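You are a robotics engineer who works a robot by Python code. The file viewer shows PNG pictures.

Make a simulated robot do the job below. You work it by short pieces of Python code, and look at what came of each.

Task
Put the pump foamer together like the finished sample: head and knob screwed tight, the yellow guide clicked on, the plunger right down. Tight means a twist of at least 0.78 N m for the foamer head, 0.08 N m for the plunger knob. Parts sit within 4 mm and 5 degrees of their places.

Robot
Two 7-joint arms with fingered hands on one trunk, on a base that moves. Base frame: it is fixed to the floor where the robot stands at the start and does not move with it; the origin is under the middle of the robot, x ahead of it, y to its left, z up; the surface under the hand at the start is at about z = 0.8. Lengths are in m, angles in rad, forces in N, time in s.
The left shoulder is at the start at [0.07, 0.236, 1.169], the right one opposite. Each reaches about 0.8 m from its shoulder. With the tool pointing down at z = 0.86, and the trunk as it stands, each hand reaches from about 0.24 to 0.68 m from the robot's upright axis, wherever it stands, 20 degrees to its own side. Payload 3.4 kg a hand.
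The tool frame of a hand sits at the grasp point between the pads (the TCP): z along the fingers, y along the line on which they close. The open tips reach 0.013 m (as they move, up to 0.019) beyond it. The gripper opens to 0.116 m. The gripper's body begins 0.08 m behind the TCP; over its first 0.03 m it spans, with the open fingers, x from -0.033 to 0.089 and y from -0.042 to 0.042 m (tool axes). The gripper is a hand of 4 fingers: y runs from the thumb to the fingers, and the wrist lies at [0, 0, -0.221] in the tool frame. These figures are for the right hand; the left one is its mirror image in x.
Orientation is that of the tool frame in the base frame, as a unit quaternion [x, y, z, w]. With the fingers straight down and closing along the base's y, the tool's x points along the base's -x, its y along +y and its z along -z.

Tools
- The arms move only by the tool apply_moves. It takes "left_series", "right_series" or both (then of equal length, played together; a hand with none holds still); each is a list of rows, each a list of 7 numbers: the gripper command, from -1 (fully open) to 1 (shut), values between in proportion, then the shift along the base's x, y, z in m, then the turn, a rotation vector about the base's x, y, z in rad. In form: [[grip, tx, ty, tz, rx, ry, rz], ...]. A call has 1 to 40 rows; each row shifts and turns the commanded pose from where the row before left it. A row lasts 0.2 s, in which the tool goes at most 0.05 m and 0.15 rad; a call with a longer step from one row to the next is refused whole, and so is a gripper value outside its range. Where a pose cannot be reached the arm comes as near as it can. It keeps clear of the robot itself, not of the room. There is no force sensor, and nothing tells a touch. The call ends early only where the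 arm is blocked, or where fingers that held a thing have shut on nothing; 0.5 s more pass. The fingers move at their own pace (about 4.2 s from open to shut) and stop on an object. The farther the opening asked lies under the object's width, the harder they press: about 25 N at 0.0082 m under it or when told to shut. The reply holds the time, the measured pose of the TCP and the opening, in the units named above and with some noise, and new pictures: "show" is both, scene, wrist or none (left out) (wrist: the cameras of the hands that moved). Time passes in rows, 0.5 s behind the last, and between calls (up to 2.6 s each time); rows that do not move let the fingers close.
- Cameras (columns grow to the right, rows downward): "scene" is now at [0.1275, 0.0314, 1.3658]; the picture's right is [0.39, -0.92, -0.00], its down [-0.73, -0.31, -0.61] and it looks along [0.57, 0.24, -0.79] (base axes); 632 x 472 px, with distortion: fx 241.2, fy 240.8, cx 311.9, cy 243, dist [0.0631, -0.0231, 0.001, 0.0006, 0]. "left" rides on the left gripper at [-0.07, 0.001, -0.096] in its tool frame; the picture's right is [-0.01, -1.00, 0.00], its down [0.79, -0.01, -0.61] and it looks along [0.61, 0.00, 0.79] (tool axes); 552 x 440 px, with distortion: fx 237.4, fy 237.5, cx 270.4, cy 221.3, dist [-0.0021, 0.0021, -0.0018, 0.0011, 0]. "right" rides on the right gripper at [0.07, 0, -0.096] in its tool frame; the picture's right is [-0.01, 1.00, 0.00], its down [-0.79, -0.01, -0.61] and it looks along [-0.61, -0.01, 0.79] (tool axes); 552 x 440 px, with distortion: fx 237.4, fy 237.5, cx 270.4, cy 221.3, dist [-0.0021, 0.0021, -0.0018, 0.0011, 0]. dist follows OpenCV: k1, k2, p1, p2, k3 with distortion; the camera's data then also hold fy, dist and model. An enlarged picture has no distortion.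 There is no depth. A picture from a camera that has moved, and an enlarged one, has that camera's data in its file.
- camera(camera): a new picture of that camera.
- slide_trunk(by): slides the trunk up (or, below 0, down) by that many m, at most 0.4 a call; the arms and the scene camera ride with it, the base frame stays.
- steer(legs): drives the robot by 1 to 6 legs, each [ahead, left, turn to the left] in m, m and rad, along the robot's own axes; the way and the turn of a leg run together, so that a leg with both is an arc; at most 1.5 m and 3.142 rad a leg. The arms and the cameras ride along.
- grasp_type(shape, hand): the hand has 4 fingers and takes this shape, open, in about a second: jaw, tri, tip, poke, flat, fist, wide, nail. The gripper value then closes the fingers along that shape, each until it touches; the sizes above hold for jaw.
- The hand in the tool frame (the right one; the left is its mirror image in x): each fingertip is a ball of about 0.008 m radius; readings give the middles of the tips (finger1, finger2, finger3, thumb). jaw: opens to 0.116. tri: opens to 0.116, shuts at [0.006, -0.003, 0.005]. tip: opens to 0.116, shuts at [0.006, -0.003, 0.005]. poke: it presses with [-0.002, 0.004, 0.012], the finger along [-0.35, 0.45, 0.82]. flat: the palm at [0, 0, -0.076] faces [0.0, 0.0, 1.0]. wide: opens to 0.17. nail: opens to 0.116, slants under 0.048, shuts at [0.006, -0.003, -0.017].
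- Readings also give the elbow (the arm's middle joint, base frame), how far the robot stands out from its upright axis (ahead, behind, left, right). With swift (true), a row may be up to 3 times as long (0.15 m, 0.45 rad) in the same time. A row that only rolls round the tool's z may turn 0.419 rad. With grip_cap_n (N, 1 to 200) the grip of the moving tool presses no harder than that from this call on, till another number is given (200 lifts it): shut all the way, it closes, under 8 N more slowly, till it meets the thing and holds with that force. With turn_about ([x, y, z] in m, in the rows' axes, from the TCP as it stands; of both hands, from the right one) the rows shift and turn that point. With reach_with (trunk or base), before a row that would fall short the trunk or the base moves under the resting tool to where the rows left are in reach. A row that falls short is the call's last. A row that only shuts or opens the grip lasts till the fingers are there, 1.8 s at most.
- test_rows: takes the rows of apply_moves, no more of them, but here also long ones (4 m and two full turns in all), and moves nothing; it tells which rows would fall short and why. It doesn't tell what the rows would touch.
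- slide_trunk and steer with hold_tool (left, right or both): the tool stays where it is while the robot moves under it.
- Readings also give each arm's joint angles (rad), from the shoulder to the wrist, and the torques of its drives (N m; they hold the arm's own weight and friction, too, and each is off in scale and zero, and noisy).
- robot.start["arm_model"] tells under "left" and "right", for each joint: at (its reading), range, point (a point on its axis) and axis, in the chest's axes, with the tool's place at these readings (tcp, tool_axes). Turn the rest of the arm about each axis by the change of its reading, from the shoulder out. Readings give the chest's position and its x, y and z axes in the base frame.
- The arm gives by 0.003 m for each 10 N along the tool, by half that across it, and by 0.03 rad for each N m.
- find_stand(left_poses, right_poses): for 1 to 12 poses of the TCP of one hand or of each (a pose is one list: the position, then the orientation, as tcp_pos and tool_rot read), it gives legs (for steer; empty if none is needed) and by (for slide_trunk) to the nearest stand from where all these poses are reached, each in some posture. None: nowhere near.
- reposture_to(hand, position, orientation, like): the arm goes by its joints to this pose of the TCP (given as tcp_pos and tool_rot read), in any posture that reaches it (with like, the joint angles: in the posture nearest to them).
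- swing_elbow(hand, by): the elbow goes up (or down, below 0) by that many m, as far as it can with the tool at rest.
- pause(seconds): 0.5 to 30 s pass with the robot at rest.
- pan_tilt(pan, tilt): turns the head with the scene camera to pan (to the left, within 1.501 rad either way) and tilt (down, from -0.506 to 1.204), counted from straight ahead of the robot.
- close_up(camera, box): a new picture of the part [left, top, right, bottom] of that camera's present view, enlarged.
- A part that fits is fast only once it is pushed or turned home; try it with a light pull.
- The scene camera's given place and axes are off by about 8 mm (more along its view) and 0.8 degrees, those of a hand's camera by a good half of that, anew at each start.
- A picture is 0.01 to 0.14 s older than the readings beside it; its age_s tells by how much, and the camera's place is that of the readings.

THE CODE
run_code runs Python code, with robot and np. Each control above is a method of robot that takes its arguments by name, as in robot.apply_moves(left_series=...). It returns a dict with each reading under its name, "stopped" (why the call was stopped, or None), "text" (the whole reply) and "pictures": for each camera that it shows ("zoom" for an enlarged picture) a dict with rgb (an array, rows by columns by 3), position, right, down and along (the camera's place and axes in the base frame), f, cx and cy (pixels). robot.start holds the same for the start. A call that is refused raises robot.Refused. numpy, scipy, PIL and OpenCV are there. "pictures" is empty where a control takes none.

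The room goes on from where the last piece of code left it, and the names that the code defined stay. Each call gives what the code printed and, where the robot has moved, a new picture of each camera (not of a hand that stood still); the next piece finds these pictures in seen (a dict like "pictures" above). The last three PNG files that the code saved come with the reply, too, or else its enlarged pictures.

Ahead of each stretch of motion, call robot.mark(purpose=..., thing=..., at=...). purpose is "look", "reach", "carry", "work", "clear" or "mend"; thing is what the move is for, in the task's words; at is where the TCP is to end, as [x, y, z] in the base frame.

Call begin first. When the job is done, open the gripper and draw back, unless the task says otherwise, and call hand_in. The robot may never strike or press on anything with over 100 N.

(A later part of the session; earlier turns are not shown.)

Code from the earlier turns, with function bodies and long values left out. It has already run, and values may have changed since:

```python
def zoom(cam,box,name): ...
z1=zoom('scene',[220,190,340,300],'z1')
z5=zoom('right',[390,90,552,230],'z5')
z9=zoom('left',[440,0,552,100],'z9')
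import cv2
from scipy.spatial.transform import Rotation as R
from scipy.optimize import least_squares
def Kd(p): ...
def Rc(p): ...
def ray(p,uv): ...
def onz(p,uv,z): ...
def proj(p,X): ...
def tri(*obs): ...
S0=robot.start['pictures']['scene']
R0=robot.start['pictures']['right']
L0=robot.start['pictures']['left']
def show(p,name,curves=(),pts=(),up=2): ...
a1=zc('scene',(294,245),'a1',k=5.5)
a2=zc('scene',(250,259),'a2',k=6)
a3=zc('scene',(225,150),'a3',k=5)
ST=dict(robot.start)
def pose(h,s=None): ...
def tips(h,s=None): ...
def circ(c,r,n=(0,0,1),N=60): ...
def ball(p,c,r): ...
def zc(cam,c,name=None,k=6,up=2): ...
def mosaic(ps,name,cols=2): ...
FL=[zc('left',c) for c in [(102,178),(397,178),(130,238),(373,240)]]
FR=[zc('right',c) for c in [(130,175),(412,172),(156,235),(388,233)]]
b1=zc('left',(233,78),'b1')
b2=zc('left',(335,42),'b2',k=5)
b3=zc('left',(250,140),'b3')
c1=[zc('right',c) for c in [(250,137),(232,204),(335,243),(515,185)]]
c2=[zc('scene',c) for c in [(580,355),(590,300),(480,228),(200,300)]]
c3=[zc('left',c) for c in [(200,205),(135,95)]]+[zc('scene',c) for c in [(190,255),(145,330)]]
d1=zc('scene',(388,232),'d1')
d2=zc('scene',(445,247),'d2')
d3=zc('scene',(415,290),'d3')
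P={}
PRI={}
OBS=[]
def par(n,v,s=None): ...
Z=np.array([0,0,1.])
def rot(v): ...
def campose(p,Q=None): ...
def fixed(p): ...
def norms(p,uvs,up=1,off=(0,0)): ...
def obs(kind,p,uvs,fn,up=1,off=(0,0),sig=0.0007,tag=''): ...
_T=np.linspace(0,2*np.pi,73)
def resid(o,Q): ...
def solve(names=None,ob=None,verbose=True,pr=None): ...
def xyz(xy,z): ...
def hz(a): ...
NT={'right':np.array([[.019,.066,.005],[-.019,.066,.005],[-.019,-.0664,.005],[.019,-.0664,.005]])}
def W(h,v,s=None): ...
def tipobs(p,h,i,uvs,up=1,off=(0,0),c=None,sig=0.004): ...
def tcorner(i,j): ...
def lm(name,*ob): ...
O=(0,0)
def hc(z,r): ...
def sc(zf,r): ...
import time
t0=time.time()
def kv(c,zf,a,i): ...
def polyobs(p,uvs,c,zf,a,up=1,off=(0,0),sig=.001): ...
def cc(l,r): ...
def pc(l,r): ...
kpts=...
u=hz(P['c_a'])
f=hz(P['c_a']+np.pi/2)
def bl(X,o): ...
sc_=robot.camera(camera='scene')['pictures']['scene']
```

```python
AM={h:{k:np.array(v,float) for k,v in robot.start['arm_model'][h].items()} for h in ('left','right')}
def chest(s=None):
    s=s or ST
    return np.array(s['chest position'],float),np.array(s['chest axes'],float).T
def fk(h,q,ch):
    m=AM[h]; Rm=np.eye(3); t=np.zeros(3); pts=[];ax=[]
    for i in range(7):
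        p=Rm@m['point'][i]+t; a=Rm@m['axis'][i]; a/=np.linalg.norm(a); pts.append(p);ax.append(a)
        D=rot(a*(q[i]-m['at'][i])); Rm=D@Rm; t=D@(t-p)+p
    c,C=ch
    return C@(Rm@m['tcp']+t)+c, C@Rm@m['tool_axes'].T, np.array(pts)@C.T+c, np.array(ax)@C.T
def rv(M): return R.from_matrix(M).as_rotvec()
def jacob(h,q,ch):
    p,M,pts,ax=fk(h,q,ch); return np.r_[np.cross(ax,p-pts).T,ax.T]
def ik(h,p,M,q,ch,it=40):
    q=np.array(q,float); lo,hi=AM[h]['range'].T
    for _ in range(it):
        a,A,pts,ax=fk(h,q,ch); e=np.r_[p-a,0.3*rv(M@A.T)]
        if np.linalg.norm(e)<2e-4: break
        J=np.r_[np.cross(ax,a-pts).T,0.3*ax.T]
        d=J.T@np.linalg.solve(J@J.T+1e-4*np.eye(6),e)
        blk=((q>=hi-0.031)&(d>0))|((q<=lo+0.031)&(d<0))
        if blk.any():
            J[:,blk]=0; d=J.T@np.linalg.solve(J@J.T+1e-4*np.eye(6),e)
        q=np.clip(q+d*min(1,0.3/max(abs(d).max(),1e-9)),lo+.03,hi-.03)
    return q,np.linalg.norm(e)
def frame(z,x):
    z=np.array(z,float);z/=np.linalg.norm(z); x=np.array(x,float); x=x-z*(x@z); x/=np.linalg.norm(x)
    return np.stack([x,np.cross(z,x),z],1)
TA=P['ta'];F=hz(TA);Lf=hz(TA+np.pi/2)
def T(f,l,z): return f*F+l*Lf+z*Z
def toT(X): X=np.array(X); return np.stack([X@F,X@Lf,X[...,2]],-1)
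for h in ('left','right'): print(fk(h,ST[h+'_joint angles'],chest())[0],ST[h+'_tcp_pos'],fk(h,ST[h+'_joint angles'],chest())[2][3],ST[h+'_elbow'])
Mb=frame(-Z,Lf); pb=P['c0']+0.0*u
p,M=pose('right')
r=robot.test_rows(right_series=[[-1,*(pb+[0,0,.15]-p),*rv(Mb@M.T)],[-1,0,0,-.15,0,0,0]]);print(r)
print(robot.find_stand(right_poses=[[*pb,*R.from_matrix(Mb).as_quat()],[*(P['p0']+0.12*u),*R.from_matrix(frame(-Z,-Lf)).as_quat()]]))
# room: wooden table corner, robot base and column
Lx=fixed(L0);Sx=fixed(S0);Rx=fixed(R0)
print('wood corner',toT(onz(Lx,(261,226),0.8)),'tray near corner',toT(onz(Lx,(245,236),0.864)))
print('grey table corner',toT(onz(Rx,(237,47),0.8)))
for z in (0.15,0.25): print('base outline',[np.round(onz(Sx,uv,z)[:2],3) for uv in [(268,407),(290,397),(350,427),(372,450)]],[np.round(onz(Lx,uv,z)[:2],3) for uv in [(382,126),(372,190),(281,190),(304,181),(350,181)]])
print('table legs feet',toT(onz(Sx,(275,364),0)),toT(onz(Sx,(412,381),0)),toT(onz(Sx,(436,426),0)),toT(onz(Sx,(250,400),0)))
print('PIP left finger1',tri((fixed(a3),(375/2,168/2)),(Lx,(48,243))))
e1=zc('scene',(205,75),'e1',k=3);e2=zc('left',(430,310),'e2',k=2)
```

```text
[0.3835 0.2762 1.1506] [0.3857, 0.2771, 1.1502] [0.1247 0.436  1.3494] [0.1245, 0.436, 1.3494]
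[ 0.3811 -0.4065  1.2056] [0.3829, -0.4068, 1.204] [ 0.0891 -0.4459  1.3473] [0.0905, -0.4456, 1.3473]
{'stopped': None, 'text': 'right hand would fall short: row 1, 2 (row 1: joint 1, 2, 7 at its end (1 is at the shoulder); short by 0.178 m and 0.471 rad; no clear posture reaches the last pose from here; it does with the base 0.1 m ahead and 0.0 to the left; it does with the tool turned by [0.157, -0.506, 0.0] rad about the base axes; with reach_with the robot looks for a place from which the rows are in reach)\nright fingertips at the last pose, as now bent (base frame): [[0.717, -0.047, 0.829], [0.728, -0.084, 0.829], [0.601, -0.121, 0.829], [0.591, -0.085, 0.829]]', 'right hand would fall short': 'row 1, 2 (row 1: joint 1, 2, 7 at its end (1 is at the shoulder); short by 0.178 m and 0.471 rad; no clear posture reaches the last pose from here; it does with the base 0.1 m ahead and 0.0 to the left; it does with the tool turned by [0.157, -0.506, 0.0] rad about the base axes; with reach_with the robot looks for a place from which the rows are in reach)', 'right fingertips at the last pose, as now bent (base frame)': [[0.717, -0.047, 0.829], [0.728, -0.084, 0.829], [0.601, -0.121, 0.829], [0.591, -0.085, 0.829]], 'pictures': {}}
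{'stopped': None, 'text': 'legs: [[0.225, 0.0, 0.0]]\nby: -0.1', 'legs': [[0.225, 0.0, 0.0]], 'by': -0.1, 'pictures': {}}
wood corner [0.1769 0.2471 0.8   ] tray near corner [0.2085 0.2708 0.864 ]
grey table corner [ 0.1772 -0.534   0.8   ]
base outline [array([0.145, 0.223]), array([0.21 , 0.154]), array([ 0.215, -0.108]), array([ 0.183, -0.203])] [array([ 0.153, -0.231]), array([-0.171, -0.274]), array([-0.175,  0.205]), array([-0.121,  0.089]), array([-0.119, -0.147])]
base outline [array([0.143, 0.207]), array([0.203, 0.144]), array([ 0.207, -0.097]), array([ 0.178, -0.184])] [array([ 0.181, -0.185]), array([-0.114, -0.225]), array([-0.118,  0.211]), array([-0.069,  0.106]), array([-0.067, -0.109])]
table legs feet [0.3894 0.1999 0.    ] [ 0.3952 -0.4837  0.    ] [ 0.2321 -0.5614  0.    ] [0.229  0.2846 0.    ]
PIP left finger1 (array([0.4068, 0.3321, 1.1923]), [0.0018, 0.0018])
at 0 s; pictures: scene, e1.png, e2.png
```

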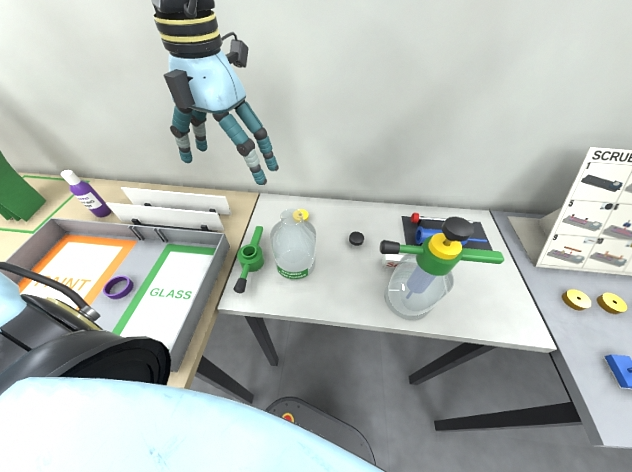

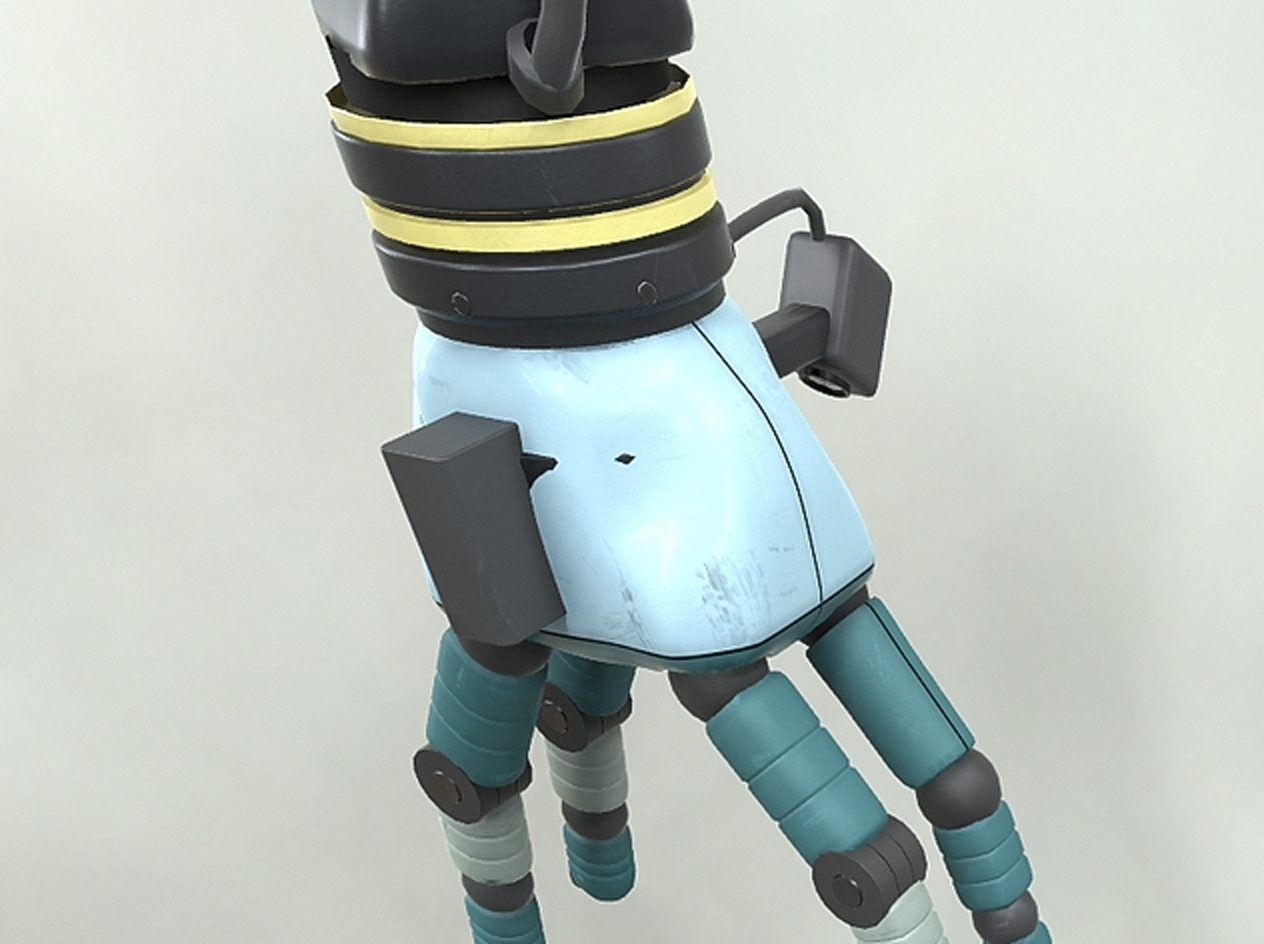

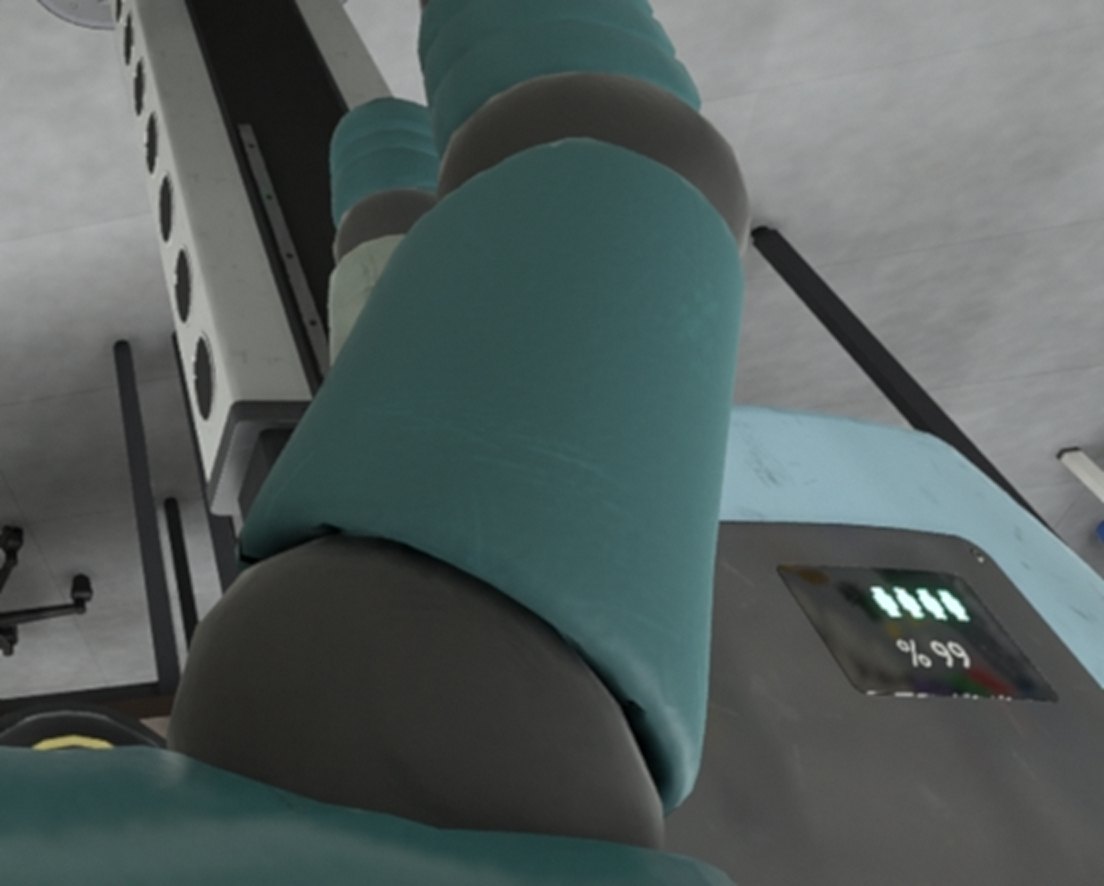

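```python
zt=P['zt']
def sd_cyl(X,c,r,z0,z1):
    a=np.linalg.norm(X[:,:2]-c[:2],axis=1)-r; b=np.maximum(z0-X[:,2],X[:,2]-z1)
    return np.hypot(np.maximum(a,0),np.maximum(b,0))+np.minimum(np.maximum(a,b),0)
def sd_box(Y,lo,hi):
    d=np.maximum(np.array(lo)-Y,Y-np.array(hi)); return np.linalg.norm(np.maximum(d,0),axis=1)+np.minimum(d.max(1),0)
def sd_seg(X,a,b,r):
    t=np.clip((X-a)@(b-a)/((b-a)@(b-a)),0,1); return np.linalg.norm(X-a-np.outer(t,b-a),axis=1)-r
def spheres(h,q,ch,w=0.116):
    p,M,pts,ax=fk(h,q,ch); sg=1 if h=='right' else -1
    C=[];r=[]
    for t in np.linspace(.3,1,4): C.append(pts[1]+t*(pts[3]-pts[1]));r.append(.065)
    for t in np.linspace(.15,1,7): C.append(pts[3]+t*(pts[5]-pts[3]));r.append(.055)
    for v,rr in (([0,0,-.18],.05),([0,0,-.14],.045),([0,0,-.1],.048),([sg*.073,0,-.11],.025),([-sg*.045,0,-.09],.025)): C.append(p+M@v);r.append(rr)
    for sx in (-1,1):
        for sy in (-1,1):
            C.append(p+M@[sx*.019,sy*(w/2+.008),.005]);r.append(.009);C.append(p+M@[sx*.019,sy*(.035+w*.18),-.04]);r.append(.014)
    return np.array(C),np.array(r)
def clear(h,q,ch,w=0.116):
    X,r=spheres(h,q,ch,w); s=xyz(P['s0'],0); Y=toT(X); o={}
    o['sample']=(np.minimum.reduce([sd_cyl(X,s,.056,.8,.945),sd_cyl(X,s,.034,.8,1.03),sd_cyl(X,s,.023,.8,1.08),sd_seg(X,s+.1*Lf+1.003*Z,s-.1*Lf+1.003*Z,.014)])-r).min()
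    o['table']=(np.minimum.reduce([sd_box(Y,[.34,-.53,0],[1,.25,.8]),sd_box(Y,[.177,.245,0],[1,2,.8]),sd_box(Y,[.177,-2,0],[1,-.53,.8])])-r)[:16].min()
    o['room']=(np.minimum.reduce([sd_box(Y,[.2,.268,0],[.535,.8,.866]),sd_box(Y,[.53,.29,0],[.7,.7,.88]),.79-Y[:,0],sd_box(Y,[.54,-1.,0],[.8,-.57,1.08])])-r).min()
    o['bottle']=(np.minimum(sd_cyl(X,P['b0'],.056,.8,.935),sd_cyl(X,P['b0'],.03,.8,.993))-r)[:16].min()
    Cc=(X-ch[0])@ch[1]
    o['body']=(np.minimum(sd_box(Cc,[-.1,-.16,-.17],[.16,.16,.09]),sd_box(Cc,[-.05,-.1,.09],[.15,.1,.3]))-r)[3:].min()
    return o
def chest_at(f_,l_,hd,dz): return T(f_,l_,1.1695+dz),rot([0,0,hd])
def az(b,pitch=0): return np.cos(pitch)*hz(TA+b)-np.sin(pitch)*Z
d=np.radians
def family(h,p,M,ch,seeds):
    out=[]
    for s in seeds:
        q,e=ik(h,p,M,s,ch,80)
        if e>1e-3: continue
        for sg in (1,-1):
            qq=q.copy();prev=None
            for k in range(25):
                out.append(qq)
                n=np.linalg.svd(jacob(h,qq,ch))[2][-1]
                n=n*sg if prev is None else n*np.sign(n@prev); prev=n
                q2,e=ik(h,p,M,qq+0.2*n,ch)
                lo,hi=AM[h]['range'].T
                if e>1e-3 or np.linalg.norm(q2-qq)<0.05 or (q2<lo).any() or (q2>hi).any(): break
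                qq=q2
        break
    return out
def marg(h,q): lo,hi=AM[h]['range'].T; return np.minimum(q-lo,hi-q).min()
qR0=np.array(ST['right_joint angles']);qL0=np.array(ST['left_joint angles'])
B=xyz(P['b0'],0)
def seedsR(): return [np.r_[qR0[:6],j] for j in (-1.4,1,-2.7,2.7)]+[np.array([0.3,1.,.3,1.5,-.5,.5,-1.5]),np.array([0.3,.6,.3,1.5,.5,-.5,-1.5])]
def seedsL(): return [np.r_[qL0[:6],j] for j in (-1,1)]+[np.array([0.3,1.,.3,1.5,-.5,.5,-1.5])]
def report(ch,keys):
    for n,h,p,M in keys:
        fam=family(h,p,M,ch,seedsR() if h=='right' else seedsL())
        if not fam: print('  ',n,'UNREACH');continue
        scs=[min(min(v for k,v in clear(h,q,ch,.06).items() if k in('sample','body','table')),marg(h,q)*.25) for q in fam]; q=fam[int(np.argmax(scs))]
        print('  ',n,round(max(scs),3),np.round(q,2),'elb',np.round(toT(fk(h,q,ch)[2][3]),2),{k:round(v,3) for k,v in clear(h,q,ch,.06).items()})
def keys(be=40,pt=0):
    return [('barrel','right',P['c0']+.005*Lf+.005*Z,frame(-Z,Lf)),
    ('bar_up','right',B+1.19*Z,frame(az(d(be),d(pt)),Z)),('bar_in','right',B+1.02*Z,frame(az(d(be),d(pt)),Z)),
    ('hold','right',B+.88*Z,frame(az(d(be),d(15)),Z)),
    ('plung','right',P['p0']-.142*Lf+.005*Z,frame(-Z,-Lf)),
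    ('head','left',xyz(P['h0'],.825),frame(-Z,-F)),('headon','left',B+1.0*Z,frame(-Z,-F)),('knobon','left',B+1.14*Z,frame(-Z,-F)),
    ('guide','left',xyz(P['g0'],.814),frame(-Z,-Lf)),('knob','left',xyz(P['k0'],.825),frame(-Z,-F))]
for st in [(0.08,-0.06,TA,0.05),(0.1,-0.1,TA+.15,0.08),(0.06,-0.1,TA+.3,0.05)]:
    print(st);report(chest_at(*st),keys())
```

```text
(0.08, -0.06, np.float64(0.2875471356781598), 0.05)
   barrel 0.077 [ 1.59  0.56 -2.13  1.33 -1.41  1.04 -2.41] elb [ 0.39 -0.42  1.21] {'sample': np.float64(0.077), 'table': np.float64(0.091), 'room': np.float64(0.121), 'bottle': np.float64(0.208), 'body': np.float64(0.187)}
   bar_up 0.027 [ 2.41  0.01 -2.15  2.31  0.13 -1.27 -2.21] elb [ 0.34 -0.28  1.41] {'sample': np.float64(0.136), 'table': np.float64(0.32), 'room': np.float64(0.261), 'bottle': np.float64(0.138), 'body': np.float64(0.027)}
   bar_in 0.032 [ 1.82 -0.18 -2.44  2.05 -0.26 -1.55 -2.22] elb [ 0.41 -0.23  1.26] {'sample': np.float64(0.033), 'table': np.float64(0.15), 'room': np.float64(0.202), 'bottle': np.float64(0.027), 'body': np.float64(0.033)}
   hold 0.011 [-0.43 -0.27 -0.56  1.78 -2.8   0.33 -2.39] elb [ 0.06 -0.21  0.97] {'sample': np.float64(0.056), 'table': np.float64(0.035), 'room': np.float64(0.153), 'bottle': np.float64(-0.007), 'body': np.float64(0.011)}
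   plung UNREACH
   head 0.008 [-1.12  2.53  0.36  1.92 -1.43  0.59 -0.57] elb [0.37 0.32 1.3 ] {'sample': np.float64(0.255), 'table': np.float64(0.077), 'room': np.float64(0.013), 'bottle': np.float64(0.018), 'body': np.float64(0.19)}
   headon 0.022 [-1.04  2.48  0.99  2.01 -1.28  1.2  -0.4 ] elb [0.35 0.33 1.32] {'sample': np.float64(0.133), 'table': np.float64(0.252), 'room': np.float64(0.194), 'bottle': np.float64(0.059), 'body': np.float64(0.155)}
   knobon 0.035 [-0.98  2.42  1.34  1.89 -1.1   1.6  -0.45] elb [0.34 0.34 1.34] {'sample': np.float64(0.188), 'table': np.float64(0.391), 'room': np.float64(0.2), 'bottle': np.float64(0.199), 'body': np.float64(0.153)}
   guide UNREACH
   knob UNREACH
(0.1, -0.1, np.float64(0.43754713567815984), 0.08)
   barrel 0.077 [ 1.06  0.82 -1.47  1.55 -1.91  1.29 -2.23] elb [ 0.41 -0.48  1.15] {'sample': np.float64(0.077), 'table': np.float64(0.091), 'room': np.float64(0.112), 'bottle': np.float64(0.208), 'body': np.float64(0.203)}
   bar_up 0.01 [ 2.54 -0.22 -2.21  2.31  0.33 -1.42 -2.  ] elb [ 0.35 -0.22  1.46] {'sample': np.float64(0.136), 'table': np.float64(0.32), 'room': np.float64(0.261), 'bottle': np.float64(0.138), 'body': np.float64(0.01)}
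   bar_in 0.028 [ 1.66 -0.18 -2.44  1.99 -0.23 -1.69 -2.3 ] elb [ 0.46 -0.22  1.25] {'sample': np.float64(0.028), 'table': np.float64(0.15), 'room': np.float64(0.202), 'bottle': np.float64(0.027), 'body': np.float64(0.029)}
   hold 0.002 [-0.49 -0.31 -0.51  1.7  -2.83  0.14 -2.4 ] elb [ 0.09 -0.24  1.01] {'sample': np.float64(0.056), 'table': np.float64(0.035), 'room': np.float64(0.153), 'bottle': np.float64(-0.007), 'body': np.float64(0.002)}
   plung 0.066 [ 1.25  0.88 -1.7   1.12  1.55 -1.15 -2.74] elb [ 0.41 -0.49  1.18] {'sample': np.float64(0.145), 'table': np.float64(0.09), 'room': np.float64(0.051), 'bottle': np.float64(0.39), 'body': np.float64(0.219)}
   head UNREACH
   headon UNREACH
   knobon 0.022 [-1.06  2.47  1.35  1.9  -1.16  1.55 -0.54] elb [0.31 0.32 1.36] {'sample': np.float64(0.188), 'table': np.float64(0.392), 'room': np.float64(0.2), 'bottle': np.float64(0.199), 'body': np.float64(0.15)}
   guide UNREACH
   knob UNREACH
(0.06, -0.1, np.float64(0.5875471356781599), 0.05)
   barrel 0.077 [ 1.17  1.03 -1.54  1.59 -1.79  1.27 -2.25] elb [ 0.41 -0.47  1.16] {'sample': np.float64(0.077), 'table': np.float64(0.091), 'room': np.float64(0.119), 'bottle': np.float64(0.208), 'body': np.float64(0.234)}
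   bar_up 0.016 [ 1.2   0.51 -1.41  2.37 -0.21 -1.42  2.92] elb [ 0.45 -0.34  1.13] {'sample': np.float64(0.016), 'table': np.float64(0.267), 'room': np.float64(0.188), 'bottle': np.float64(0.138), 'body': np.float64(0.045)}
   bar_in 0.023 [ 1.8  -0.   -2.48  2.11 -0.17 -1.69 -2.25] elb [ 0.45 -0.21  1.26] {'sample': np.float64(0.03), 'table': np.float64(0.15), 'room': np.float64(0.202), 'bottle': np.float64(0.027), 'body': np.float64(0.049)}
   hold -0.017 [ 1.49  0.01 -2.51  1.85 -0.2  -1.45 -2.28] elb [ 0.45 -0.21  1.18] {'sample': np.float64(-0.017), 'table': np.float64(0.035), 'room': np.float64(0.153), 'bottle': np.float64(-0.007), 'body': np.float64(0.08)}
   plung 0.054 [ 1.24  1.06 -1.6   1.12  1.57 -1.21 -2.79] elb [ 0.4  -0.48  1.17] {'sample': np.float64(0.132), 'table': np.float64(0.09), 'room': np.float64(0.051), 'bottle': np.float64(0.39), 'body': np.float64(0.241)}
   head UNREACH
   headon UNREACH
   knobon UNREACH
   guide UNREACH
   knob UNREACH
at 0 s; pictures: none, as the robot has not moved
```

```python
def cr(a,b): return np.array([a[1]*b[2]-a[2]*b[1],a[2]*b[0]-a[0]*b[2],a[0]*b[1]-a[1]*b[0]])
def un(v): v=np.array(v,float); return v/np.linalg.norm(v)
def sp1(w,a,b):
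    a=a-w*(w@a);b=b-w*(w@b); return np.arctan2(w@cr(a,b),a@b)
def dec3(w1,w2,w3,M):
    v=M@w3; c=w1@w2; al=(c*(w2@w3)-w1@v)/(c*c-1); be=(c*(w1@v)-w2@w3)/(c*c-1); x=cr(w1,w2)
    g=(1-al*al-be*be-2*al*be*c)/(x@x)
    if g<0: return []
    out=[]
    for s in (1,-1):
        z=al*w1+be*w2+s*np.sqrt(g)*x; t2=sp1(w2,w3,z);t1=sp1(w1,z,v)
        N=(rot(w1*t1)@rot(w2*t2)).T@M; out.append(np.array([t1,t2,sp1(w3,w2,N@w2)]))
    return out
wrap=lambda a:(a+np.pi)%(2*np.pi)-np.pi
for h in AM:
    m=AM[h];m['axis']/=np.linalg.norm(m['axis'],axis=1)[:,None]
    m['q4']=np.linspace(0.0,2.6,200)
    m['d4']=np.array([np.linalg.norm(rot(m['axis'][3]*(a-m['at'][3]))@(m['point'][5]-m['point'][3])+m['point'][3]-m['point'][1]) for a in m['q4']])
    k=np.argmax(m['d4']);m['q4']=m['q4'][k:];m['d4']=m['d4'][k:]; print(h,m['q4'][0],m['d4'][0],m['d4'][-1])
def aik(h,p,M,ch,N=36):
    m=AM[h];A=m['axis'];pt=m['point'];lo,hi=m['range'].T
    pc_=ch[1].T@(p-ch[0]); Rt=ch[1].T@M@m['tool_axes']
    w=pc_+Rt@(pt[5]-m['tcp'])-pt[1]; D=np.linalg.norm(w)
    if D>m['d4'][0] or D<m['d4'][-1]: return []
    q4=np.interp(-D,-m['d4'],m['q4']); R4=rot(A[3]*(q4-m['at'][3])); w0=un(R4@(pt[5]-pt[3])+pt[3]-pt[1]); w=w/D
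    if q4>hi[3]: return []
    x=cr(w0,w); R0=rot(un(x)*np.arctan2(np.linalg.norm(x),w0@w)); out=[]
    for s in np.linspace(-np.pi,np.pi,N,endpoint=False):
        Rs=rot(w*s)@R0
        sh=[a for a in (wrap(t+m['at'][:3]) for t in dec3(A[0],A[1],A[2],Rs)) if (a>lo[:3]).all() and (a<hi[:3]).all()]
        if not sh: continue
        wr=[a for a in (wrap(t+m['at'][4:]) for t in dec3(A[4],A[5],A[6],(Rs@R4).T@Rt)) if (a>lo[4:]).all() and (a<hi[4:]).all()]
        out+=[np.r_[a,q4,b] for a in sh for b in wr]
    return out
def fmt(o): return ' '.join('%s %.3f'%(k[:3],v) for k,v in o.items())
def score(h,q,ch):
    o=clear(h,q,ch,.06); return min(o['sample'],o['body'],o['table']+.02,marg(h,q)*.25,(q[3]-.75)*.25)
def report(ch,keys,all_=False):
    for n,h,p,M in keys:
        fam=aik(h,p,M,ch)
        if not fam: print('  ',n,'UNREACH');continue
        scs=np.array([score(h,q,ch) for q in fam])
        for i in (range(len(fam)) if all_ else [int(np.argmax(scs))]):
            q=fam[i]
            if all_ and scs[i]<0: continue
            print('  ',n,round(scs[i],3),np.round(q,2),'elb',np.round(toT(fk(h,q,ch)[2][3]),2),fmt(clear(h,q,ch,.06)))
for st in [(0.0,0.0,0,0.0),(0.0,0.0,TA,0.0),(0.0,0.1,TA,0.0),(0.1,-0.06,TA,0.05)]:
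    print(st);report(chest_at(*st),keys())
print('pitched');report(chest_at(0.1,-0.06,TA,0.1),keys(60,25))
```

```text
left 0.19597989949748743 0.5798530770709995 0.2115895756057431
right 0.19597989949748743 0.5798028662125506 0.2115055172049153
(0.0, 0.0, 0, 0.0)
   barrel UNREACH
   bar_up 0.104 [ 2.06  0.19 -1.91  1.96 -0.08 -0.71 -2.55] elb [ 0.23 -0.34  1.29] sam 0.128 tab 0.320 roo 0.261 bot 0.139 bod 0.104
   bar_in 0.038 [ 0.99  0.26 -1.52  1.83  2.64  0.56 -0.08] elb [ 0.21 -0.35  1.02] sam 0.038 tab 0.150 roo 0.202 bot 0.027 bod 0.094
   hold 0.052 [ 0.65  0.18 -1.36  1.61 -0.18 -0.43  2.47] elb [ 0.16 -0.31  0.96] sam 0.052 tab 0.035 roo 0.153 bot -0.007 bod 0.062
   plung UNREACH
   head 0.097 [ 1.41  1.27 -1.79  1.94 -1.75  1.25 -0.57] elb [0.31 0.42 1.15] sam 0.255 tab 0.077 roo 0.014 bot 0.017 bod 0.223
   headon 0.131 [ 2.01  0.9  -1.93  1.88 -1.32  1.48 -0.36] elb [0.36 0.35 1.24] sam 0.133 tab 0.252 roo 0.194 bot 0.059 bod 0.194
   knobon 0.097 [ 2.46  0.74 -2.13  1.68 -0.95  1.62 -0.52] elb [0.32 0.32 1.33] sam 0.188 tab 0.353 roo 0.200 bot 0.199 bod 0.183
   guide -0.048 [ 1.27 -0.23  1.36  0.56  1.85  1.4  -0.04] elb [0.37 0.1  1.09] sam 0.163 tab 0.066 roo 0.057 bot 0.018 bod 0.111
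   knob -0.004 [ 0.94 -0.35  0.09  0.73 -0.28 -1.68  2.06] elb [0.32 0.06 1.04] sam 0.044 tab 0.077 roo 0.105 bot 0.030 bod 0.068
(0.0, 0.0, np.float64(0.2875471356781598), 0.0)
   barrel 0.015 [ 1.66  0.37 -2.34  0.81  2.19 -1.13  0.27] elb [ 0.33 -0.32  1.17] sam 0.018 tab 0.090 roo 0.121 bot 0.208 bod 0.166
   bar_up 0.069 [ 2.41  0.39 -2.23  2.24 -0.05 -0.9  -2.32] elb [ 0.26 -0.32  1.35] sam 0.133 tab 0.320 roo 0.261 bot 0.139 bod 0.080
   bar_in 0.038 [ 0.65  0.55 -1.2   2.09  2.66  0.65 -0.33] elb [ 0.23 -0.36  0.98] sam 0.038 tab 0.148 roo 0.202 bot 0.027 bod 0.071
   hold 0.05 [ 0.19  0.32 -0.87  1.87 -0.12 -0.49  2.06] elb [ 0.14 -0.3   0.91] sam 0.056 tab 0.035 roo 0.153 bot -0.007 bod 0.050
   plung UNREACH
   head 0.097 [ 1.63  0.71 -2.03  1.64 -1.55  1.15 -0.66] elb [0.29 0.4  1.17] sam 0.255 tab 0.077 roo 0.013 bot 0.017 bod 0.204
   headon 0.133 [ 1.91  0.41 -1.86  1.53 -1.25  1.45 -0.53] elb [0.32 0.32 1.25] sam 0.133 tab 0.252 roo 0.194 bot 0.059 bod 0.160
   knobon 0.105 [ 2.29  0.29 -2.01  1.31 -0.87  1.59 -0.7 ] elb [0.28 0.29 1.34] sam 0.188 tab 0.358 roo 0.200 bot 0.199 bod 0.128
   guide UNREACH
   knob UNREACH
(0.0, 0.1, np.float64(0.2875471356781598), 0.0)
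   barrel -0.032 [ 1.35 -0.1   1.53  0.62 -1.43 -1.41 -0.53] elb [ 0.34 -0.14  1.11] sam -0.031 tab 0.091 roo 0.121 bot 0.195 bod 0.128
   bar_up 0.028 [-0.55  2.43  0.62  2.4  -0.34 -0.73 -2.21] elb [ 0.2  -0.3   1.34] sam 0.136 tab 0.320 roo 0.261 bot 0.139 bod 0.093
   bar_in 0.038 [-0.03  0.4  -0.43  2.25 -2.62  0.45 -1.69] elb [ 0.09 -0.23  0.91] sam 0.038 tab 0.150 roo 0.202 bot 0.027 bod 0.048
   hold 0.055 [-0.13  0.3  -0.42  2.02 -2.53  0.5  -1.96] elb [ 0.06 -0.21  0.9 ] sam 0.056 tab 0.035 roo 0.153 bot -0.007 bod 0.059
   plung UNREACH
   head 0.097 [ 1.63  0.42 -2.04  1.53 -1.49  1.13 -0.49] elb [0.33 0.42 1.17] sam 0.255 tab 0.077 roo 0.014 bot 0.017 bod 0.170
   headon 0.12 [ 1.8   0.1  -1.72  1.25 -1.32  1.53 -0.44] elb [0.34 0.34 1.23] sam 0.133 tab 0.252 roo 0.194 bot 0.059 bod 0.127
   knobon 0.061 [ 2.07  0.   -1.71  1.    2.07 -1.74  2.57] elb [0.31 0.31 1.3 ] sam 0.187 tab 0.345 roo 0.200 bot 0.199 bod 0.097
   guide UNREACH
   knob UNREACH
(0.1, -0.06, np.float64(0.2875471356781598), 0.05)
   barrel 0.077 [ 1.63  0.6  -2.17  1.45 -1.44  1.01 -2.34] elb [ 0.41 -0.43  1.22] sam 0.077 tab 0.090 roo 0.121 bot 0.208 bod 0.192
   bar_up 0.008 [ 2.57 -0.1  -2.16  2.35  0.22 -1.29 -2.05] elb [ 0.33 -0.24  1.44] sam 0.136 tab 0.320 roo 0.261 bot 0.139 bod 0.008
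   bar_in 0.014 [ 1.85 -0.26 -2.45  2.09 -0.2  -1.62 -2.19] elb [ 0.42 -0.21  1.27] sam 0.033 tab 0.150 roo 0.202 bot 0.027 bod 0.014
   hold 0.052 [-0.17  0.11 -0.9   1.83  2.53  0.38 -1.  ] elb [ 0.14 -0.3   0.95] sam 0.056 tab 0.035 roo 0.153 bot -0.007 bod 0.052
   plung 0.032 [ 1.47 -0.21  2.04  0.88 -1.83 -1.14  2.51] elb [ 0.44 -0.26  1.18] sam 0.039 tab 0.090 roo 0.051 bot 0.298 bod 0.118
   head 0.097 [ 1.37  1.1  -1.92  2.   -1.89  1.14 -0.58] elb [0.31 0.41 1.18] sam 0.255 tab 0.077 roo 0.013 bot 0.017 bod 0.179
   headon 0.106 [ 1.74  0.8  -1.75  2.09 -1.49  1.47 -0.3 ] elb [0.38 0.35 1.25] sam 0.133 tab 0.252 roo 0.194 bot 0.059 bod 0.150
   knobon 0.117 [ 2.45  0.67 -2.1   1.97 -0.92  1.43 -0.51] elb [0.32 0.33 1.39] sam 0.188 tab 0.392 roo 0.200 bot 0.199 bod 0.136
   guide 0.036 [ 0.79  0.02 -0.43  0.89  0.31 -1.63 -2.83] elb [0.38 0.17 1.05] sam 0.201 tab 0.066 roo 0.057 bot 0.002 bod 0.075
   knob 0.076 [ 1.   -0.01 -1.28  1.05  0.94 -1.52  2.56] elb [0.4  0.15 1.08] sam 0.089 tab 0.077 roo 0.105 bot 0.017 bod 0.085
pitched
   barrel 0.077 [ 1.45  0.57 -2.09  1.33 -1.53  0.98 -2.36] elb [ 0.41 -0.42  1.23] sam 0.077 tab 0.090 roo 0.121 bot 0.208 bod 0.185
   bar_up 0.062 [ 2.4   0.28 -2.16  2.27  0.21 -0.48 -2.54] elb [ 0.36 -0.35  1.46] sam 0.171 tab 0.362 roo 0.250 bot 0.182 bod 0.064
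   bar_in 0.042 [ 1.92  0.07 -2.4   2.11 -0.31 -0.8  -2.35] elb [ 0.43 -0.29  1.34] sam 0.042 tab 0.192 roo 0.215 bot 0.044 bod 0.077
   hold 0.002 [-0.26 -0.11 -0.48  1.63 -2.08  0.58 -2.96] elb [ 0.12 -0.25  1.  ] sam 0.002 tab 0.035 roo 0.161 bot -0.007 bod 0.038
   plung -0.019 [ 1.14 -0.16  1.46  0.67 -1.26 -1.27  2.6 ] elb [ 0.42 -0.28  1.16] sam 0.022 tab 0.090 roo 0.051 bot 0.306 bod 0.105
   head 0.097 [ 1.4   0.98 -2.1   1.88 -1.92  0.97 -0.54] elb [0.34 0.39 1.23] sam 0.255 tab 0.077 roo 0.014 bot 0.017 bod 0.181
   headon 0.109 [ 1.39  0.81 -1.54  2.08 -1.73  1.55 -0.3 ] elb [0.37 0.35 1.23] sam 0.133 tab 0.252 roo 0.194 bot 0.059 bod 0.149
   knobon 0.119 [ 2.17  0.75 -1.92  2.04 -1.15  1.46 -0.39] elb [0.35 0.34 1.38] sam 0.188 tab 0.392 roo 0.200 bot 0.199 bod 0.140
   guide -0.021 [ 0.86 -0.39  0.67  0.67  2.39  1.37 -0.06] elb [0.38 0.09 1.12] sam 0.161 tab 0.066 roo 0.057 bot 0.027 bod 0.054
   knob 0.033 [ 0.77 -0.16 -0.94  0.88  0.52 -1.51  2.37] elb [0.37 0.11 1.09] sam 0.077 tab 0.077 roo 0.105 bot 0.029 bod 0.042
at 0 s; pictures: none, as the robot has not moved
```

```python
import itertools
def best(h,p,M,ch,flt=None):
    fam=[q for q in aik(h,p,M,ch,24) if q[2]<0.8 or q[1]>1.57]
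    if flt: fam=[q for q in fam if flt(q)]
    if not fam: return -1,None
    s=[score(h,q,ch) for q in fam]; i=int(np.argmax(s)); return s[i],fam[i]
nw=lambda q:abs(q[4])<2.3 and (q[5]>0 or abs(q[4])<1.5)
def tilt(a): return -Z*np.cos(a)+F*np.sin(a)
t0=time.time()
for st in itertools.product((0.04,0.08),(-0.1,-0.03,0.03),(0,TA,TA+.25),(-0.02,)):
    ch=chest_at(*st);o={}
    o['barrel']=max((best('right',P['c0']+.005*Lf,frame(tilt(d(a)),Lf),ch,nw)[0],a) for a in (0,10))
    o['plung']=max((best('right',P['p0']-.142*Lf,frame(tilt(d(a)),-Lf),ch,nw)[0],a) for a in (15,28))
    o['in']=max((min(best('right',B+z*Z,frame(az(d(b)),Z),ch,nw)[0] for z in (1.02,1.19)),b) for b in (30,40))
    o['hold']=max((best('right',B+.88*Z,frame(az(d(b),d(10)),Z),ch,nw)[0],b) for b in (35,45))
    o['guide']=(best('left',xyz(P['g0'],.814),frame(-Z,Lf),ch,nw)[0],0)
    o['knob']=(best('left',xyz(P['k0'],.825),frame(-Z,-F),ch,nw)[0],0)
    print(np.round(st,2),' '.join('%s %.3f(%d)'%(k,*v) for k,v in o.items()))
print(time.time()-t0)
```

```text
[ 0.04 -0.1   0.   -0.02] barrel 0.027(10) plung 0.012(28) in 0.034(40) hold 0.022(45) guide 0.086(0) knob 0.095(0)
[ 0.04 -0.1   0.29 -0.02] barrel 0.063(0) plung 0.086(28) in 0.041(30) hold 0.034(45) guide -0.105(0) knob 0.045(0)
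[ 0.04 -0.1   0.54 -0.02] barrel 0.077(0) plung 0.102(15) in 0.053(30) hold 0.030(35) guide -1.000(0) knob -1.000(0)
[ 0.04 -0.03  0.   -0.02] barrel 0.018(10) plung -0.027(28) in 0.038(40) hold 0.040(35) guide 0.086(0) knob 0.095(0)
[ 0.04 -0.03  0.29 -0.02] barrel 0.051(0) plung 0.070(28) in 0.045(30) hold 0.038(35) guide -1.000(0) knob -0.072(0)
[ 0.04 -0.03  0.54 -0.02] barrel 0.067(0) plung 0.088(15) in 0.014(30) hold 0.031(45) guide -1.000(0) knob -1.000(0)
[ 0.04  0.03  0.   -0.02] barrel 0.003(10) plung -1.000(28) in 0.054(30) hold 0.045(45) guide 0.059(0) knob 0.047(0)
[ 0.04  0.03  0.29 -0.02] barrel 0.034(0) plung 0.054(28) in 0.023(30) hold 0.042(45) guide -1.000(0) knob -1.000(0)
[ 0.04  0.03  0.54 -0.02] barrel 0.053(0) plung 0.076(28) in -1.000(40) hold 0.039(45) guide -1.000(0) knob -1.000(0)
[ 0.08 -0.1   0.   -0.02] barrel 0.046(10) plung 0.081(28) in 0.009(40) hold 0.027(45) guide 0.086(0) knob 0.095(0)
[ 0.08 -0.1   0.29 -0.02] barrel 0.077(0) plung 0.102(15) in 0.028(40) hold 0.028(45) guide 0.050(0) knob 0.095(0)
[ 0.08 -0.1   0.54 -0.02] barrel 0.077(0) plung 0.102(15) in 0.028(40) hold 0.024(35) guide -1.000(0) knob -0.020(0)
[ 0.08 -0.03  0.   -0.02] barrel 0.036(10) plung 0.062(28) in 0.029(40) hold 0.032(45) guide 0.086(0) knob 0.095(0)
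[ 0.08 -0.03  0.29 -0.02] barrel 0.067(0) plung 0.094(15) in 0.028(40) hold 0.026(45) guide 0.021(0) knob 0.044(0)
[ 0.08 -0.03  0.54 -0.02] barrel 0.063(0) plung 0.093(28) in -1.000(40) hold 0.016(45) guide -1.000(0) knob -1.000(0)
[ 0.08  0.03  0.   -0.02] barrel 0.022(10) plung 0.035(28) in 0.038(40) hold 0.036(45) guide 0.086(0) knob 0.095(0)
[ 0.08  0.03  0.29 -0.02] barrel 0.052(0) plung 0.067(15) in -1.000(40) hold 0.027(45) guide -0.033(0) knob -1.000(0)
[ 0.08  0.03  0.54 -0.02] barrel 0.064(0) plung 0.090(15) in -1.000(40) hold 0.024(45) guide -1.000(0) knob -1.000(0)
1.510227918624878
at 0 s; pictures: none, as the robot has not moved
```

```python
for uv in [(100,380),(200,392),(300,425),(380,468)]: print('chest edge',onz(Sx,uv,1.2),onz(Sx,uv,1.15))
for uv in [(760,408),(930,432),(1100,600)]:
    o,v=ray(fixed(e2),np.array(uv)/2); print('chest bottom',[np.round(o+v*(x-o[0])/v[0],3) for x in (0.1,0.13)])
def spheres(h,q,ch,w=0.116):
    p,M,pts,ax=fk(h,q,ch); sg=1 if h=='right' else -1
    C=[];r=[]
    for t in np.linspace(.3,1,4): C.append(pts[1]+t*(pts[3]-pts[1]));r.append(.065)
    for t in np.linspace(.15,1,7): C.append(pts[3]+t*(pts[5]-pts[3]));r.append(.058-.012*t)
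    for v,rr in (([0,0,-.18],.042),([0,0,-.14],.036),([0,0,-.1],.042),([sg*.073,0,-.11],.025),([-sg*.04,0,-.09],.02)): C.append(p+M@v);r.append(rr)
    for sx in (-1,1):
        for sy in (-1,1):
            C.append(p+M@[sx*.019,sy*(w/2+.008),.005]);r.append(.009);C.append(p+M@[sx*.019,sy*(.035+w*.18),-.04]);r.append(.014)
    return np.array(C),np.array(r)
res=[];t0=time.time()
for st in itertools.product((0.03,0.05,0.07),(-0.14,-0.1,-0.06,-0.02),(0.07,0.15,0.22,.29),(-0.04,0.0,0.04)):
    ch=chest_at(*st);o={}
    o['barrel']=max((best('right',P['c0']+.005*Lf,frame(tilt(d(a)),Lf),ch,nw)[0],a) for a in (0,))
    o['plung']=max((best('right',P['p0']-.142*Lf,frame(tilt(d(a)),-Lf),ch,nw)[0],a) for a in (15,25))
    o['in']=max((min(best('right',B+z*Z,frame(az(d(b)),Z),ch,nw)[0] for z in (1.02,1.19)),b) for b in (28,34,40))
    o['hold']=max((best('right',B+.865*Z,frame(az(d(b),d(5)),Z),ch,nw)[0],b) for b in (35,45))
    o['guide']=(best('left',xyz(P['g0'],.814),frame(-Z,Lf),ch,nw)[0],0)
    o['knob']=(best('left',xyz(P['k0'],.825),frame(-Z,-F),ch,nw)[0],0)
    res.append((min(v[0] for v in o.values()),st,o))
res.sort(key=lambda a:-a[0])
for s,st,o in res[:14]: print(np.round(st,2),' '.join('%s %.3f(%d)'%(k,*v) for k,v in o.items()))
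print(time.time()-t0)
```

```text
chest edge [0.1    0.1545 1.2   ] [0.0933 0.1918 1.15  ]
chest edge [0.1172 0.0952 1.2   ] [0.1155 0.1151 1.15  ]
chest edge [0.1258 0.034  1.2   ] [0.1267 0.036  1.15  ]
chest edge [ 0.1263 -0.0106  1.2   ] [ 0.1273 -0.0216  1.15  ]
chest bottom [array([ 0.1  , -0.07 ,  1.005]), array([ 0.13 , -0.041,  1.025])]
chest bottom [array([ 0.1  , -0.135,  1.016]), array([ 0.13 , -0.101,  1.036])]
chest bottom [array([ 0.1  , -0.142,  1.084]), array([ 0.13 , -0.108,  1.098])]
[ 0.07 -0.02  0.15  0.  ] barrel 0.052(0) plung 0.075(25) in 0.046(40) hold 0.033(45) guide 0.062(0) knob 0.076(0)
[ 0.05 -0.06  0.15  0.  ] barrel 0.049(0) plung 0.074(25) in 0.042(40) hold 0.033(45) guide 0.034(0) knob 0.086(0)
[ 0.07 -0.02  0.07  0.  ] barrel 0.040(0) plung 0.056(25) in 0.046(40) hold 0.033(45) guide 0.092(0) knob 0.099(0)
[ 0.07 -0.06  0.15  0.  ] barrel 0.062(0) plung 0.088(25) in 0.037(40) hold 0.033(35) guide 0.078(0) knob 0.099(0)
[ 0.07 -0.02  0.15  0.04] barrel 0.054(0) plung 0.069(25) in 0.035(40) hold 0.033(35) guide 0.035(0) knob 0.052(0)
[ 0.07 -0.06  0.22  0.  ] barrel 0.069(0) plung 0.093(25) in 0.043(40) hold 0.033(35) guide 0.041(0) knob 0.086(0)
[ 0.07 -0.1   0.29 -0.04] barrel 0.077(0) plung 0.108(15) in 0.041(40) hold 0.033(35) guide 0.034(0) knob 0.099(0)
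[ 0.07 -0.06  0.07  0.  ] barrel 0.050(0) plung 0.075(25) in 0.034(40) hold 0.033(35) guide 0.092(0) knob 0.099(0)
[ 0.07 -0.02  0.22 -0.04] barrel 0.059(0) plung 0.078(25) in 0.046(40) hold 0.033(35) guide 0.043(0) knob 0.057(0)
[ 0.07 -0.06  0.22 -0.04] barrel 0.066(0) plung 0.095(15) in 0.046(40) hold 0.033(35) guide 0.061(0) knob 0.099(0)
[ 0.07 -0.02  0.15 -0.04] barrel 0.051(0) plung 0.073(25) in 0.046(40) hold 0.033(35) guide 0.080(0) knob 0.092(0)
[ 0.07 -0.06  0.15 -0.04] barrel 0.060(0) plung 0.086(25) in 0.044(40) hold 0.033(35) guide 0.092(0) knob 0.099(0)
[ 0.05 -0.06  0.15 -0.04] barrel 0.049(0) plung 0.077(25) in 0.046(40) hold 0.033(35) guide 0.055(0) knob 0.099(0)
[ 0.05 -0.02  0.15 -0.04] barrel 0.038(0) plung 0.065(25) in 0.054(34) hold 0.033(35) guide 0.037(0) knob 0.058(0)
14.769516468048096
at 0 s; pictures: none, as the robot has not moved
```

```python
def clear(h,q,ch,w=0.116):
    X,r=spheres(h,q,ch,w); s=xyz(P['s0'],0); Y=toT(X); o={}
    o['sample']=(sd_sample(X)-r).min()
    o['table']=(np.minimum.reduce([sd_box(Y,[.34,-.53,0],[1,.25,.8]),sd_box(Y,[.177,.245,0],[1,2,.8]),sd_box(Y,[.177,-2,0],[1,-.53,.8])])-r)[:16].min()
    o['room']=(np.minimum.reduce([sd_box(Y,[.2,.268,0],[.535,.8,.866]),sd_box(Y,[.53,.29,0],[.7,.7,.88]),.79-Y[:,0],sd_box(Y,[.54,-1.,0],[.8,-.57,1.08])])-r).min()
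    o['bottle']=(np.minimum(sd_cyl(X,P['b0'],.056,.8,.935),sd_cyl(X,P['b0'],.03,.8,.993))-r)[:16].min()
    Cc=(X-ch[0])@ch[1]
    o['body']=(np.minimum(sd_box(Cc,[-.1,-.16,-.17],[.135,.16,.09]),sd_box(Cc,[-.05,-.1,.09],[.15,.1,.3]))-r)[3:].min()
    return o
def sd_sample(X):
    s=xyz(P['s0'],0)
    return np.minimum.reduce([sd_cyl(X,s,.056,.8,.945),sd_cyl(X,s,.034,.8,1.03),sd_cyl(X,s,.023,.8,1.08),sd_seg(X,s+.1*Lf+1.003*Z,s-.1*Lf+1.003*Z,.014)])
LOG=[]
def upd(r,hs=('left','right'),quiet=False):
    for k,v in r.items():
        if k not in('pictures',): ST[k]=v
    LOG.append({k:v for k,v in r.items() if k!='pictures'})
    if r['stopped']: print('STOPPED',r['stopped'])
    extra=[k for k in r if k not in robot.start]
    for k in extra: print('!',k,r[k])
    if quiet: return r
    for h in hs:
        p,M=pose(h)
        print('t',r.get('time_s'),h,'p',p,'T',np.round(toT(p),4),'z',np.round(M[:,2],3),'x',np.round(M[:,0],3),'w',ST[h+'_width'],'\n   q',ST[h+'_joint angles'],'elbT',np.round(toT(ST[h+'_elbow']),3),'tau',ST[h+'_joint torques'])
    return r
robot.mark(purpose='reach',thing='blue pump barrel',at=[0.659,-0.080,0.839])
r=upd(robot.steer(legs=[[0.084,-0.034,0.17]]));print(r['text'])
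```

```text
t 2.0 left p [0.4176 0.3122 1.1497] T [0.489  0.181  1.1497] z [-0.002 -0.    -1.   ] x [-0.985 -0.175  0.002] w 0.116 
   q [-0.166, 2.267, 0.543, 1.934, -0.824, 1.58, -0.948] elbT [0.248 0.369 1.348] tau [5.86, 5.69, 4.91, -3.77, 0.12, -0.02, -0.05]
t 2.0 right p [ 0.5341 -0.3611  1.2047] T [ 0.4098 -0.4977  1.2047] z [-0.002 -0.    -1.   ] x [-0.985 -0.173  0.002] w 0.1159 
   q [0.047, 2.246, 0.25, 1.632, -0.862, 1.773, 1.778] elbT [ 0.118 -0.502  1.344] tau [6.05, 9.51, 4.31, -2.64, -0.03, -0.06, -0.15]
time_s: 2.0
left_tcp_pos: [0.4176, 0.3122, 1.1497]
left_tool_rot: [-0.088, 0.996, 0.0, -0.001]
left_width: 0.116
left_shape: jaw
left_fingertips: [[-0.0188, 0.0659, 0.0054], [0.0191, 0.0659, 0.0044], [0.0189, -0.0665, 0.0049], [-0.0197, -0.0663, 0.0054]]
left_joint angles: [-0.166, 2.267, 0.543, 1.934, -0.824, 1.58, -0.948]
left_joint torques: [5.86, 5.69, 4.91, -3.77, 0.12, -0.02, -0.05]
left_elbow: [0.1328, 0.4243, 1.3482]
right_tcp_pos: [0.5341, -0.3611, 1.2047]
right_tool_rot: [-0.087, 0.996, 0.0, -0.001]
right_width: 0.1159
right_shape: jaw
right_fingertips: [[0.0189, 0.0658, 0.0055], [-0.0187, 0.0655, 0.0051], [-0.0187, -0.0664, 0.0055], [0.0187, -0.0667, 0.0053]]
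right_joint angles: [0.047, 2.246, 0.25, 1.632, -0.862, 1.773, 1.778]
right_joint torques: [6.05, 9.51, 4.31, -2.64, -0.03, -0.06, -0.15]
right_elbow: [0.256, -0.4483, 1.3445]
trunk travel left (down, up): [-0.676, 0.264]
robot x, y, heading: [0.0861, -0.0312, 0.172]
stands out: [0.481, 0.263, 0.514, 0.516]
chest position: [0.0876, -0.0268, 1.1691]
chest axes: [[0.9848, 0.1737, -0.0012], [-0.1737, 0.9848, 0.0002], [0.0012, 0.0, 1.0]]
head pan, tilt: [0.4, 0.908]
at 2 s; pictures: scene, right, left
```

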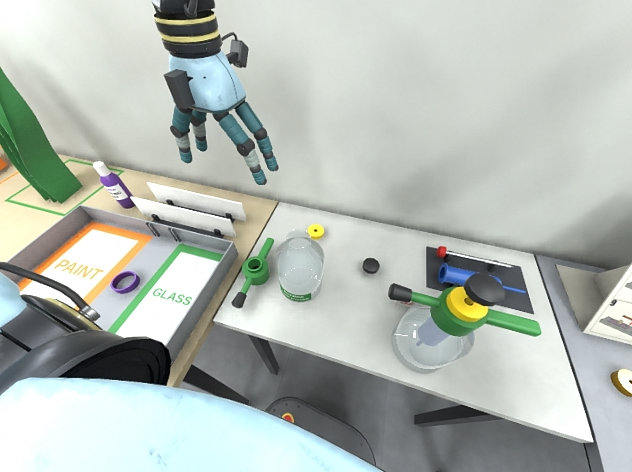

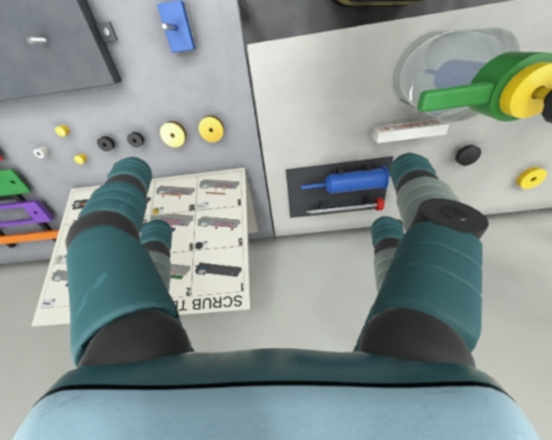

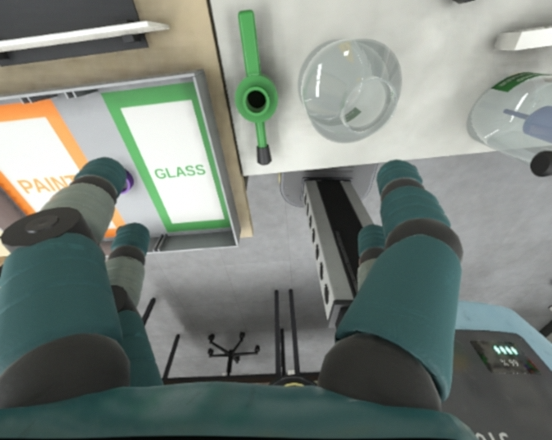

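```python
def zat(cam,X,name=None,k=6):
    p=robot.camera(camera=cam)['pictures'][cam];p['cam']=cam
    uv=proj(fixed(p),X)[0]; return zc(cam,uv,name,k)
def C3(g): return circ(g[0],g[2],g[1],48)
def m_barrel(c=None,a=None):
    c=P['c0'] if c is None else c; a=hz(P['c_a']) if a is None else a
    return [circ(c+a*l,r,a,48) for l,r in ((0,P['c_ri']),(0,P['c_Rf']),(P['c_Lb'],P['c_R']),(P['c_L'],P['c_rd']))]
def m_plunger(c=None,a=None):
    c=P['p0'] if c is None else c; a=hz(P['p_a']) if a is None else a
    return [circ(c+a*l,r,a,n) for l,r,n in ((0,P['p_r0'],40),(P['p_h'],P['p_R'],40),(P['p_Ls'],P['p_rr'],16),(P['p_L'],P['p_rt'],12))]
def m_head(c=None,a=Z):
    c=xyz(P['h0'],P['zt']) if c is None else c
    return [circ(c+a*l,r,a,60) for l,r in ((0,P['h_R']),(P['h_cap'],P['h_R']),(P['h_top'],P['h_ro']),(P['h_top'],P['h_ri']))]
def m_bottle(b=None):
    c=xyz(P['b0'] if b is None else b,P['zt'])
    return [circ(c+Z*l,r,Z,72) for l,r in ((P['b_sh'],P['b_R']),(P['b_h'],P['b_rm']))]
def m_guide(c=None,a=Z):
    c=xyz(P['g0'],P['zt']) if c is None else c
    return [circ(c+a*l,r,a,n) for l,r,n in ((0,P['g_R'],48),(P['g_h'],P['g_R'],48),(P['g_h'],P['g_ri'],16))]
def m_knob(c=None,a=Z):
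    c=xyz(P['k0'],P['zt']) if c is None else c
    return [circ(c+a*l,r,a,36) for l,r in ((0,P['k_rh']),(P['k_top'],P['k_R']),(P['k_top']-P['k_h'],P['k_R']))]
def ov(p,name,cs,pts=()): show(fixed(p),name,cs,pts)
ALL=m_barrel()+m_plunger()+m_head()+m_bottle()+m_guide()+m_knob()
f1=zat('scene',P['c0']+.09*u+.03*F);ov(f1,'o1',ALL)
f2=zat('right',P['c0']+.085*u+.03*F,k=5.5);ov(f2,'o2',ALL)
f3=zat('scene',[0.47,0.26,0.88],k=5.5);ov(f3,'o3',ALL)
```

```text
at 2 s; pictures: o1.png, o2.png, o3.png
```

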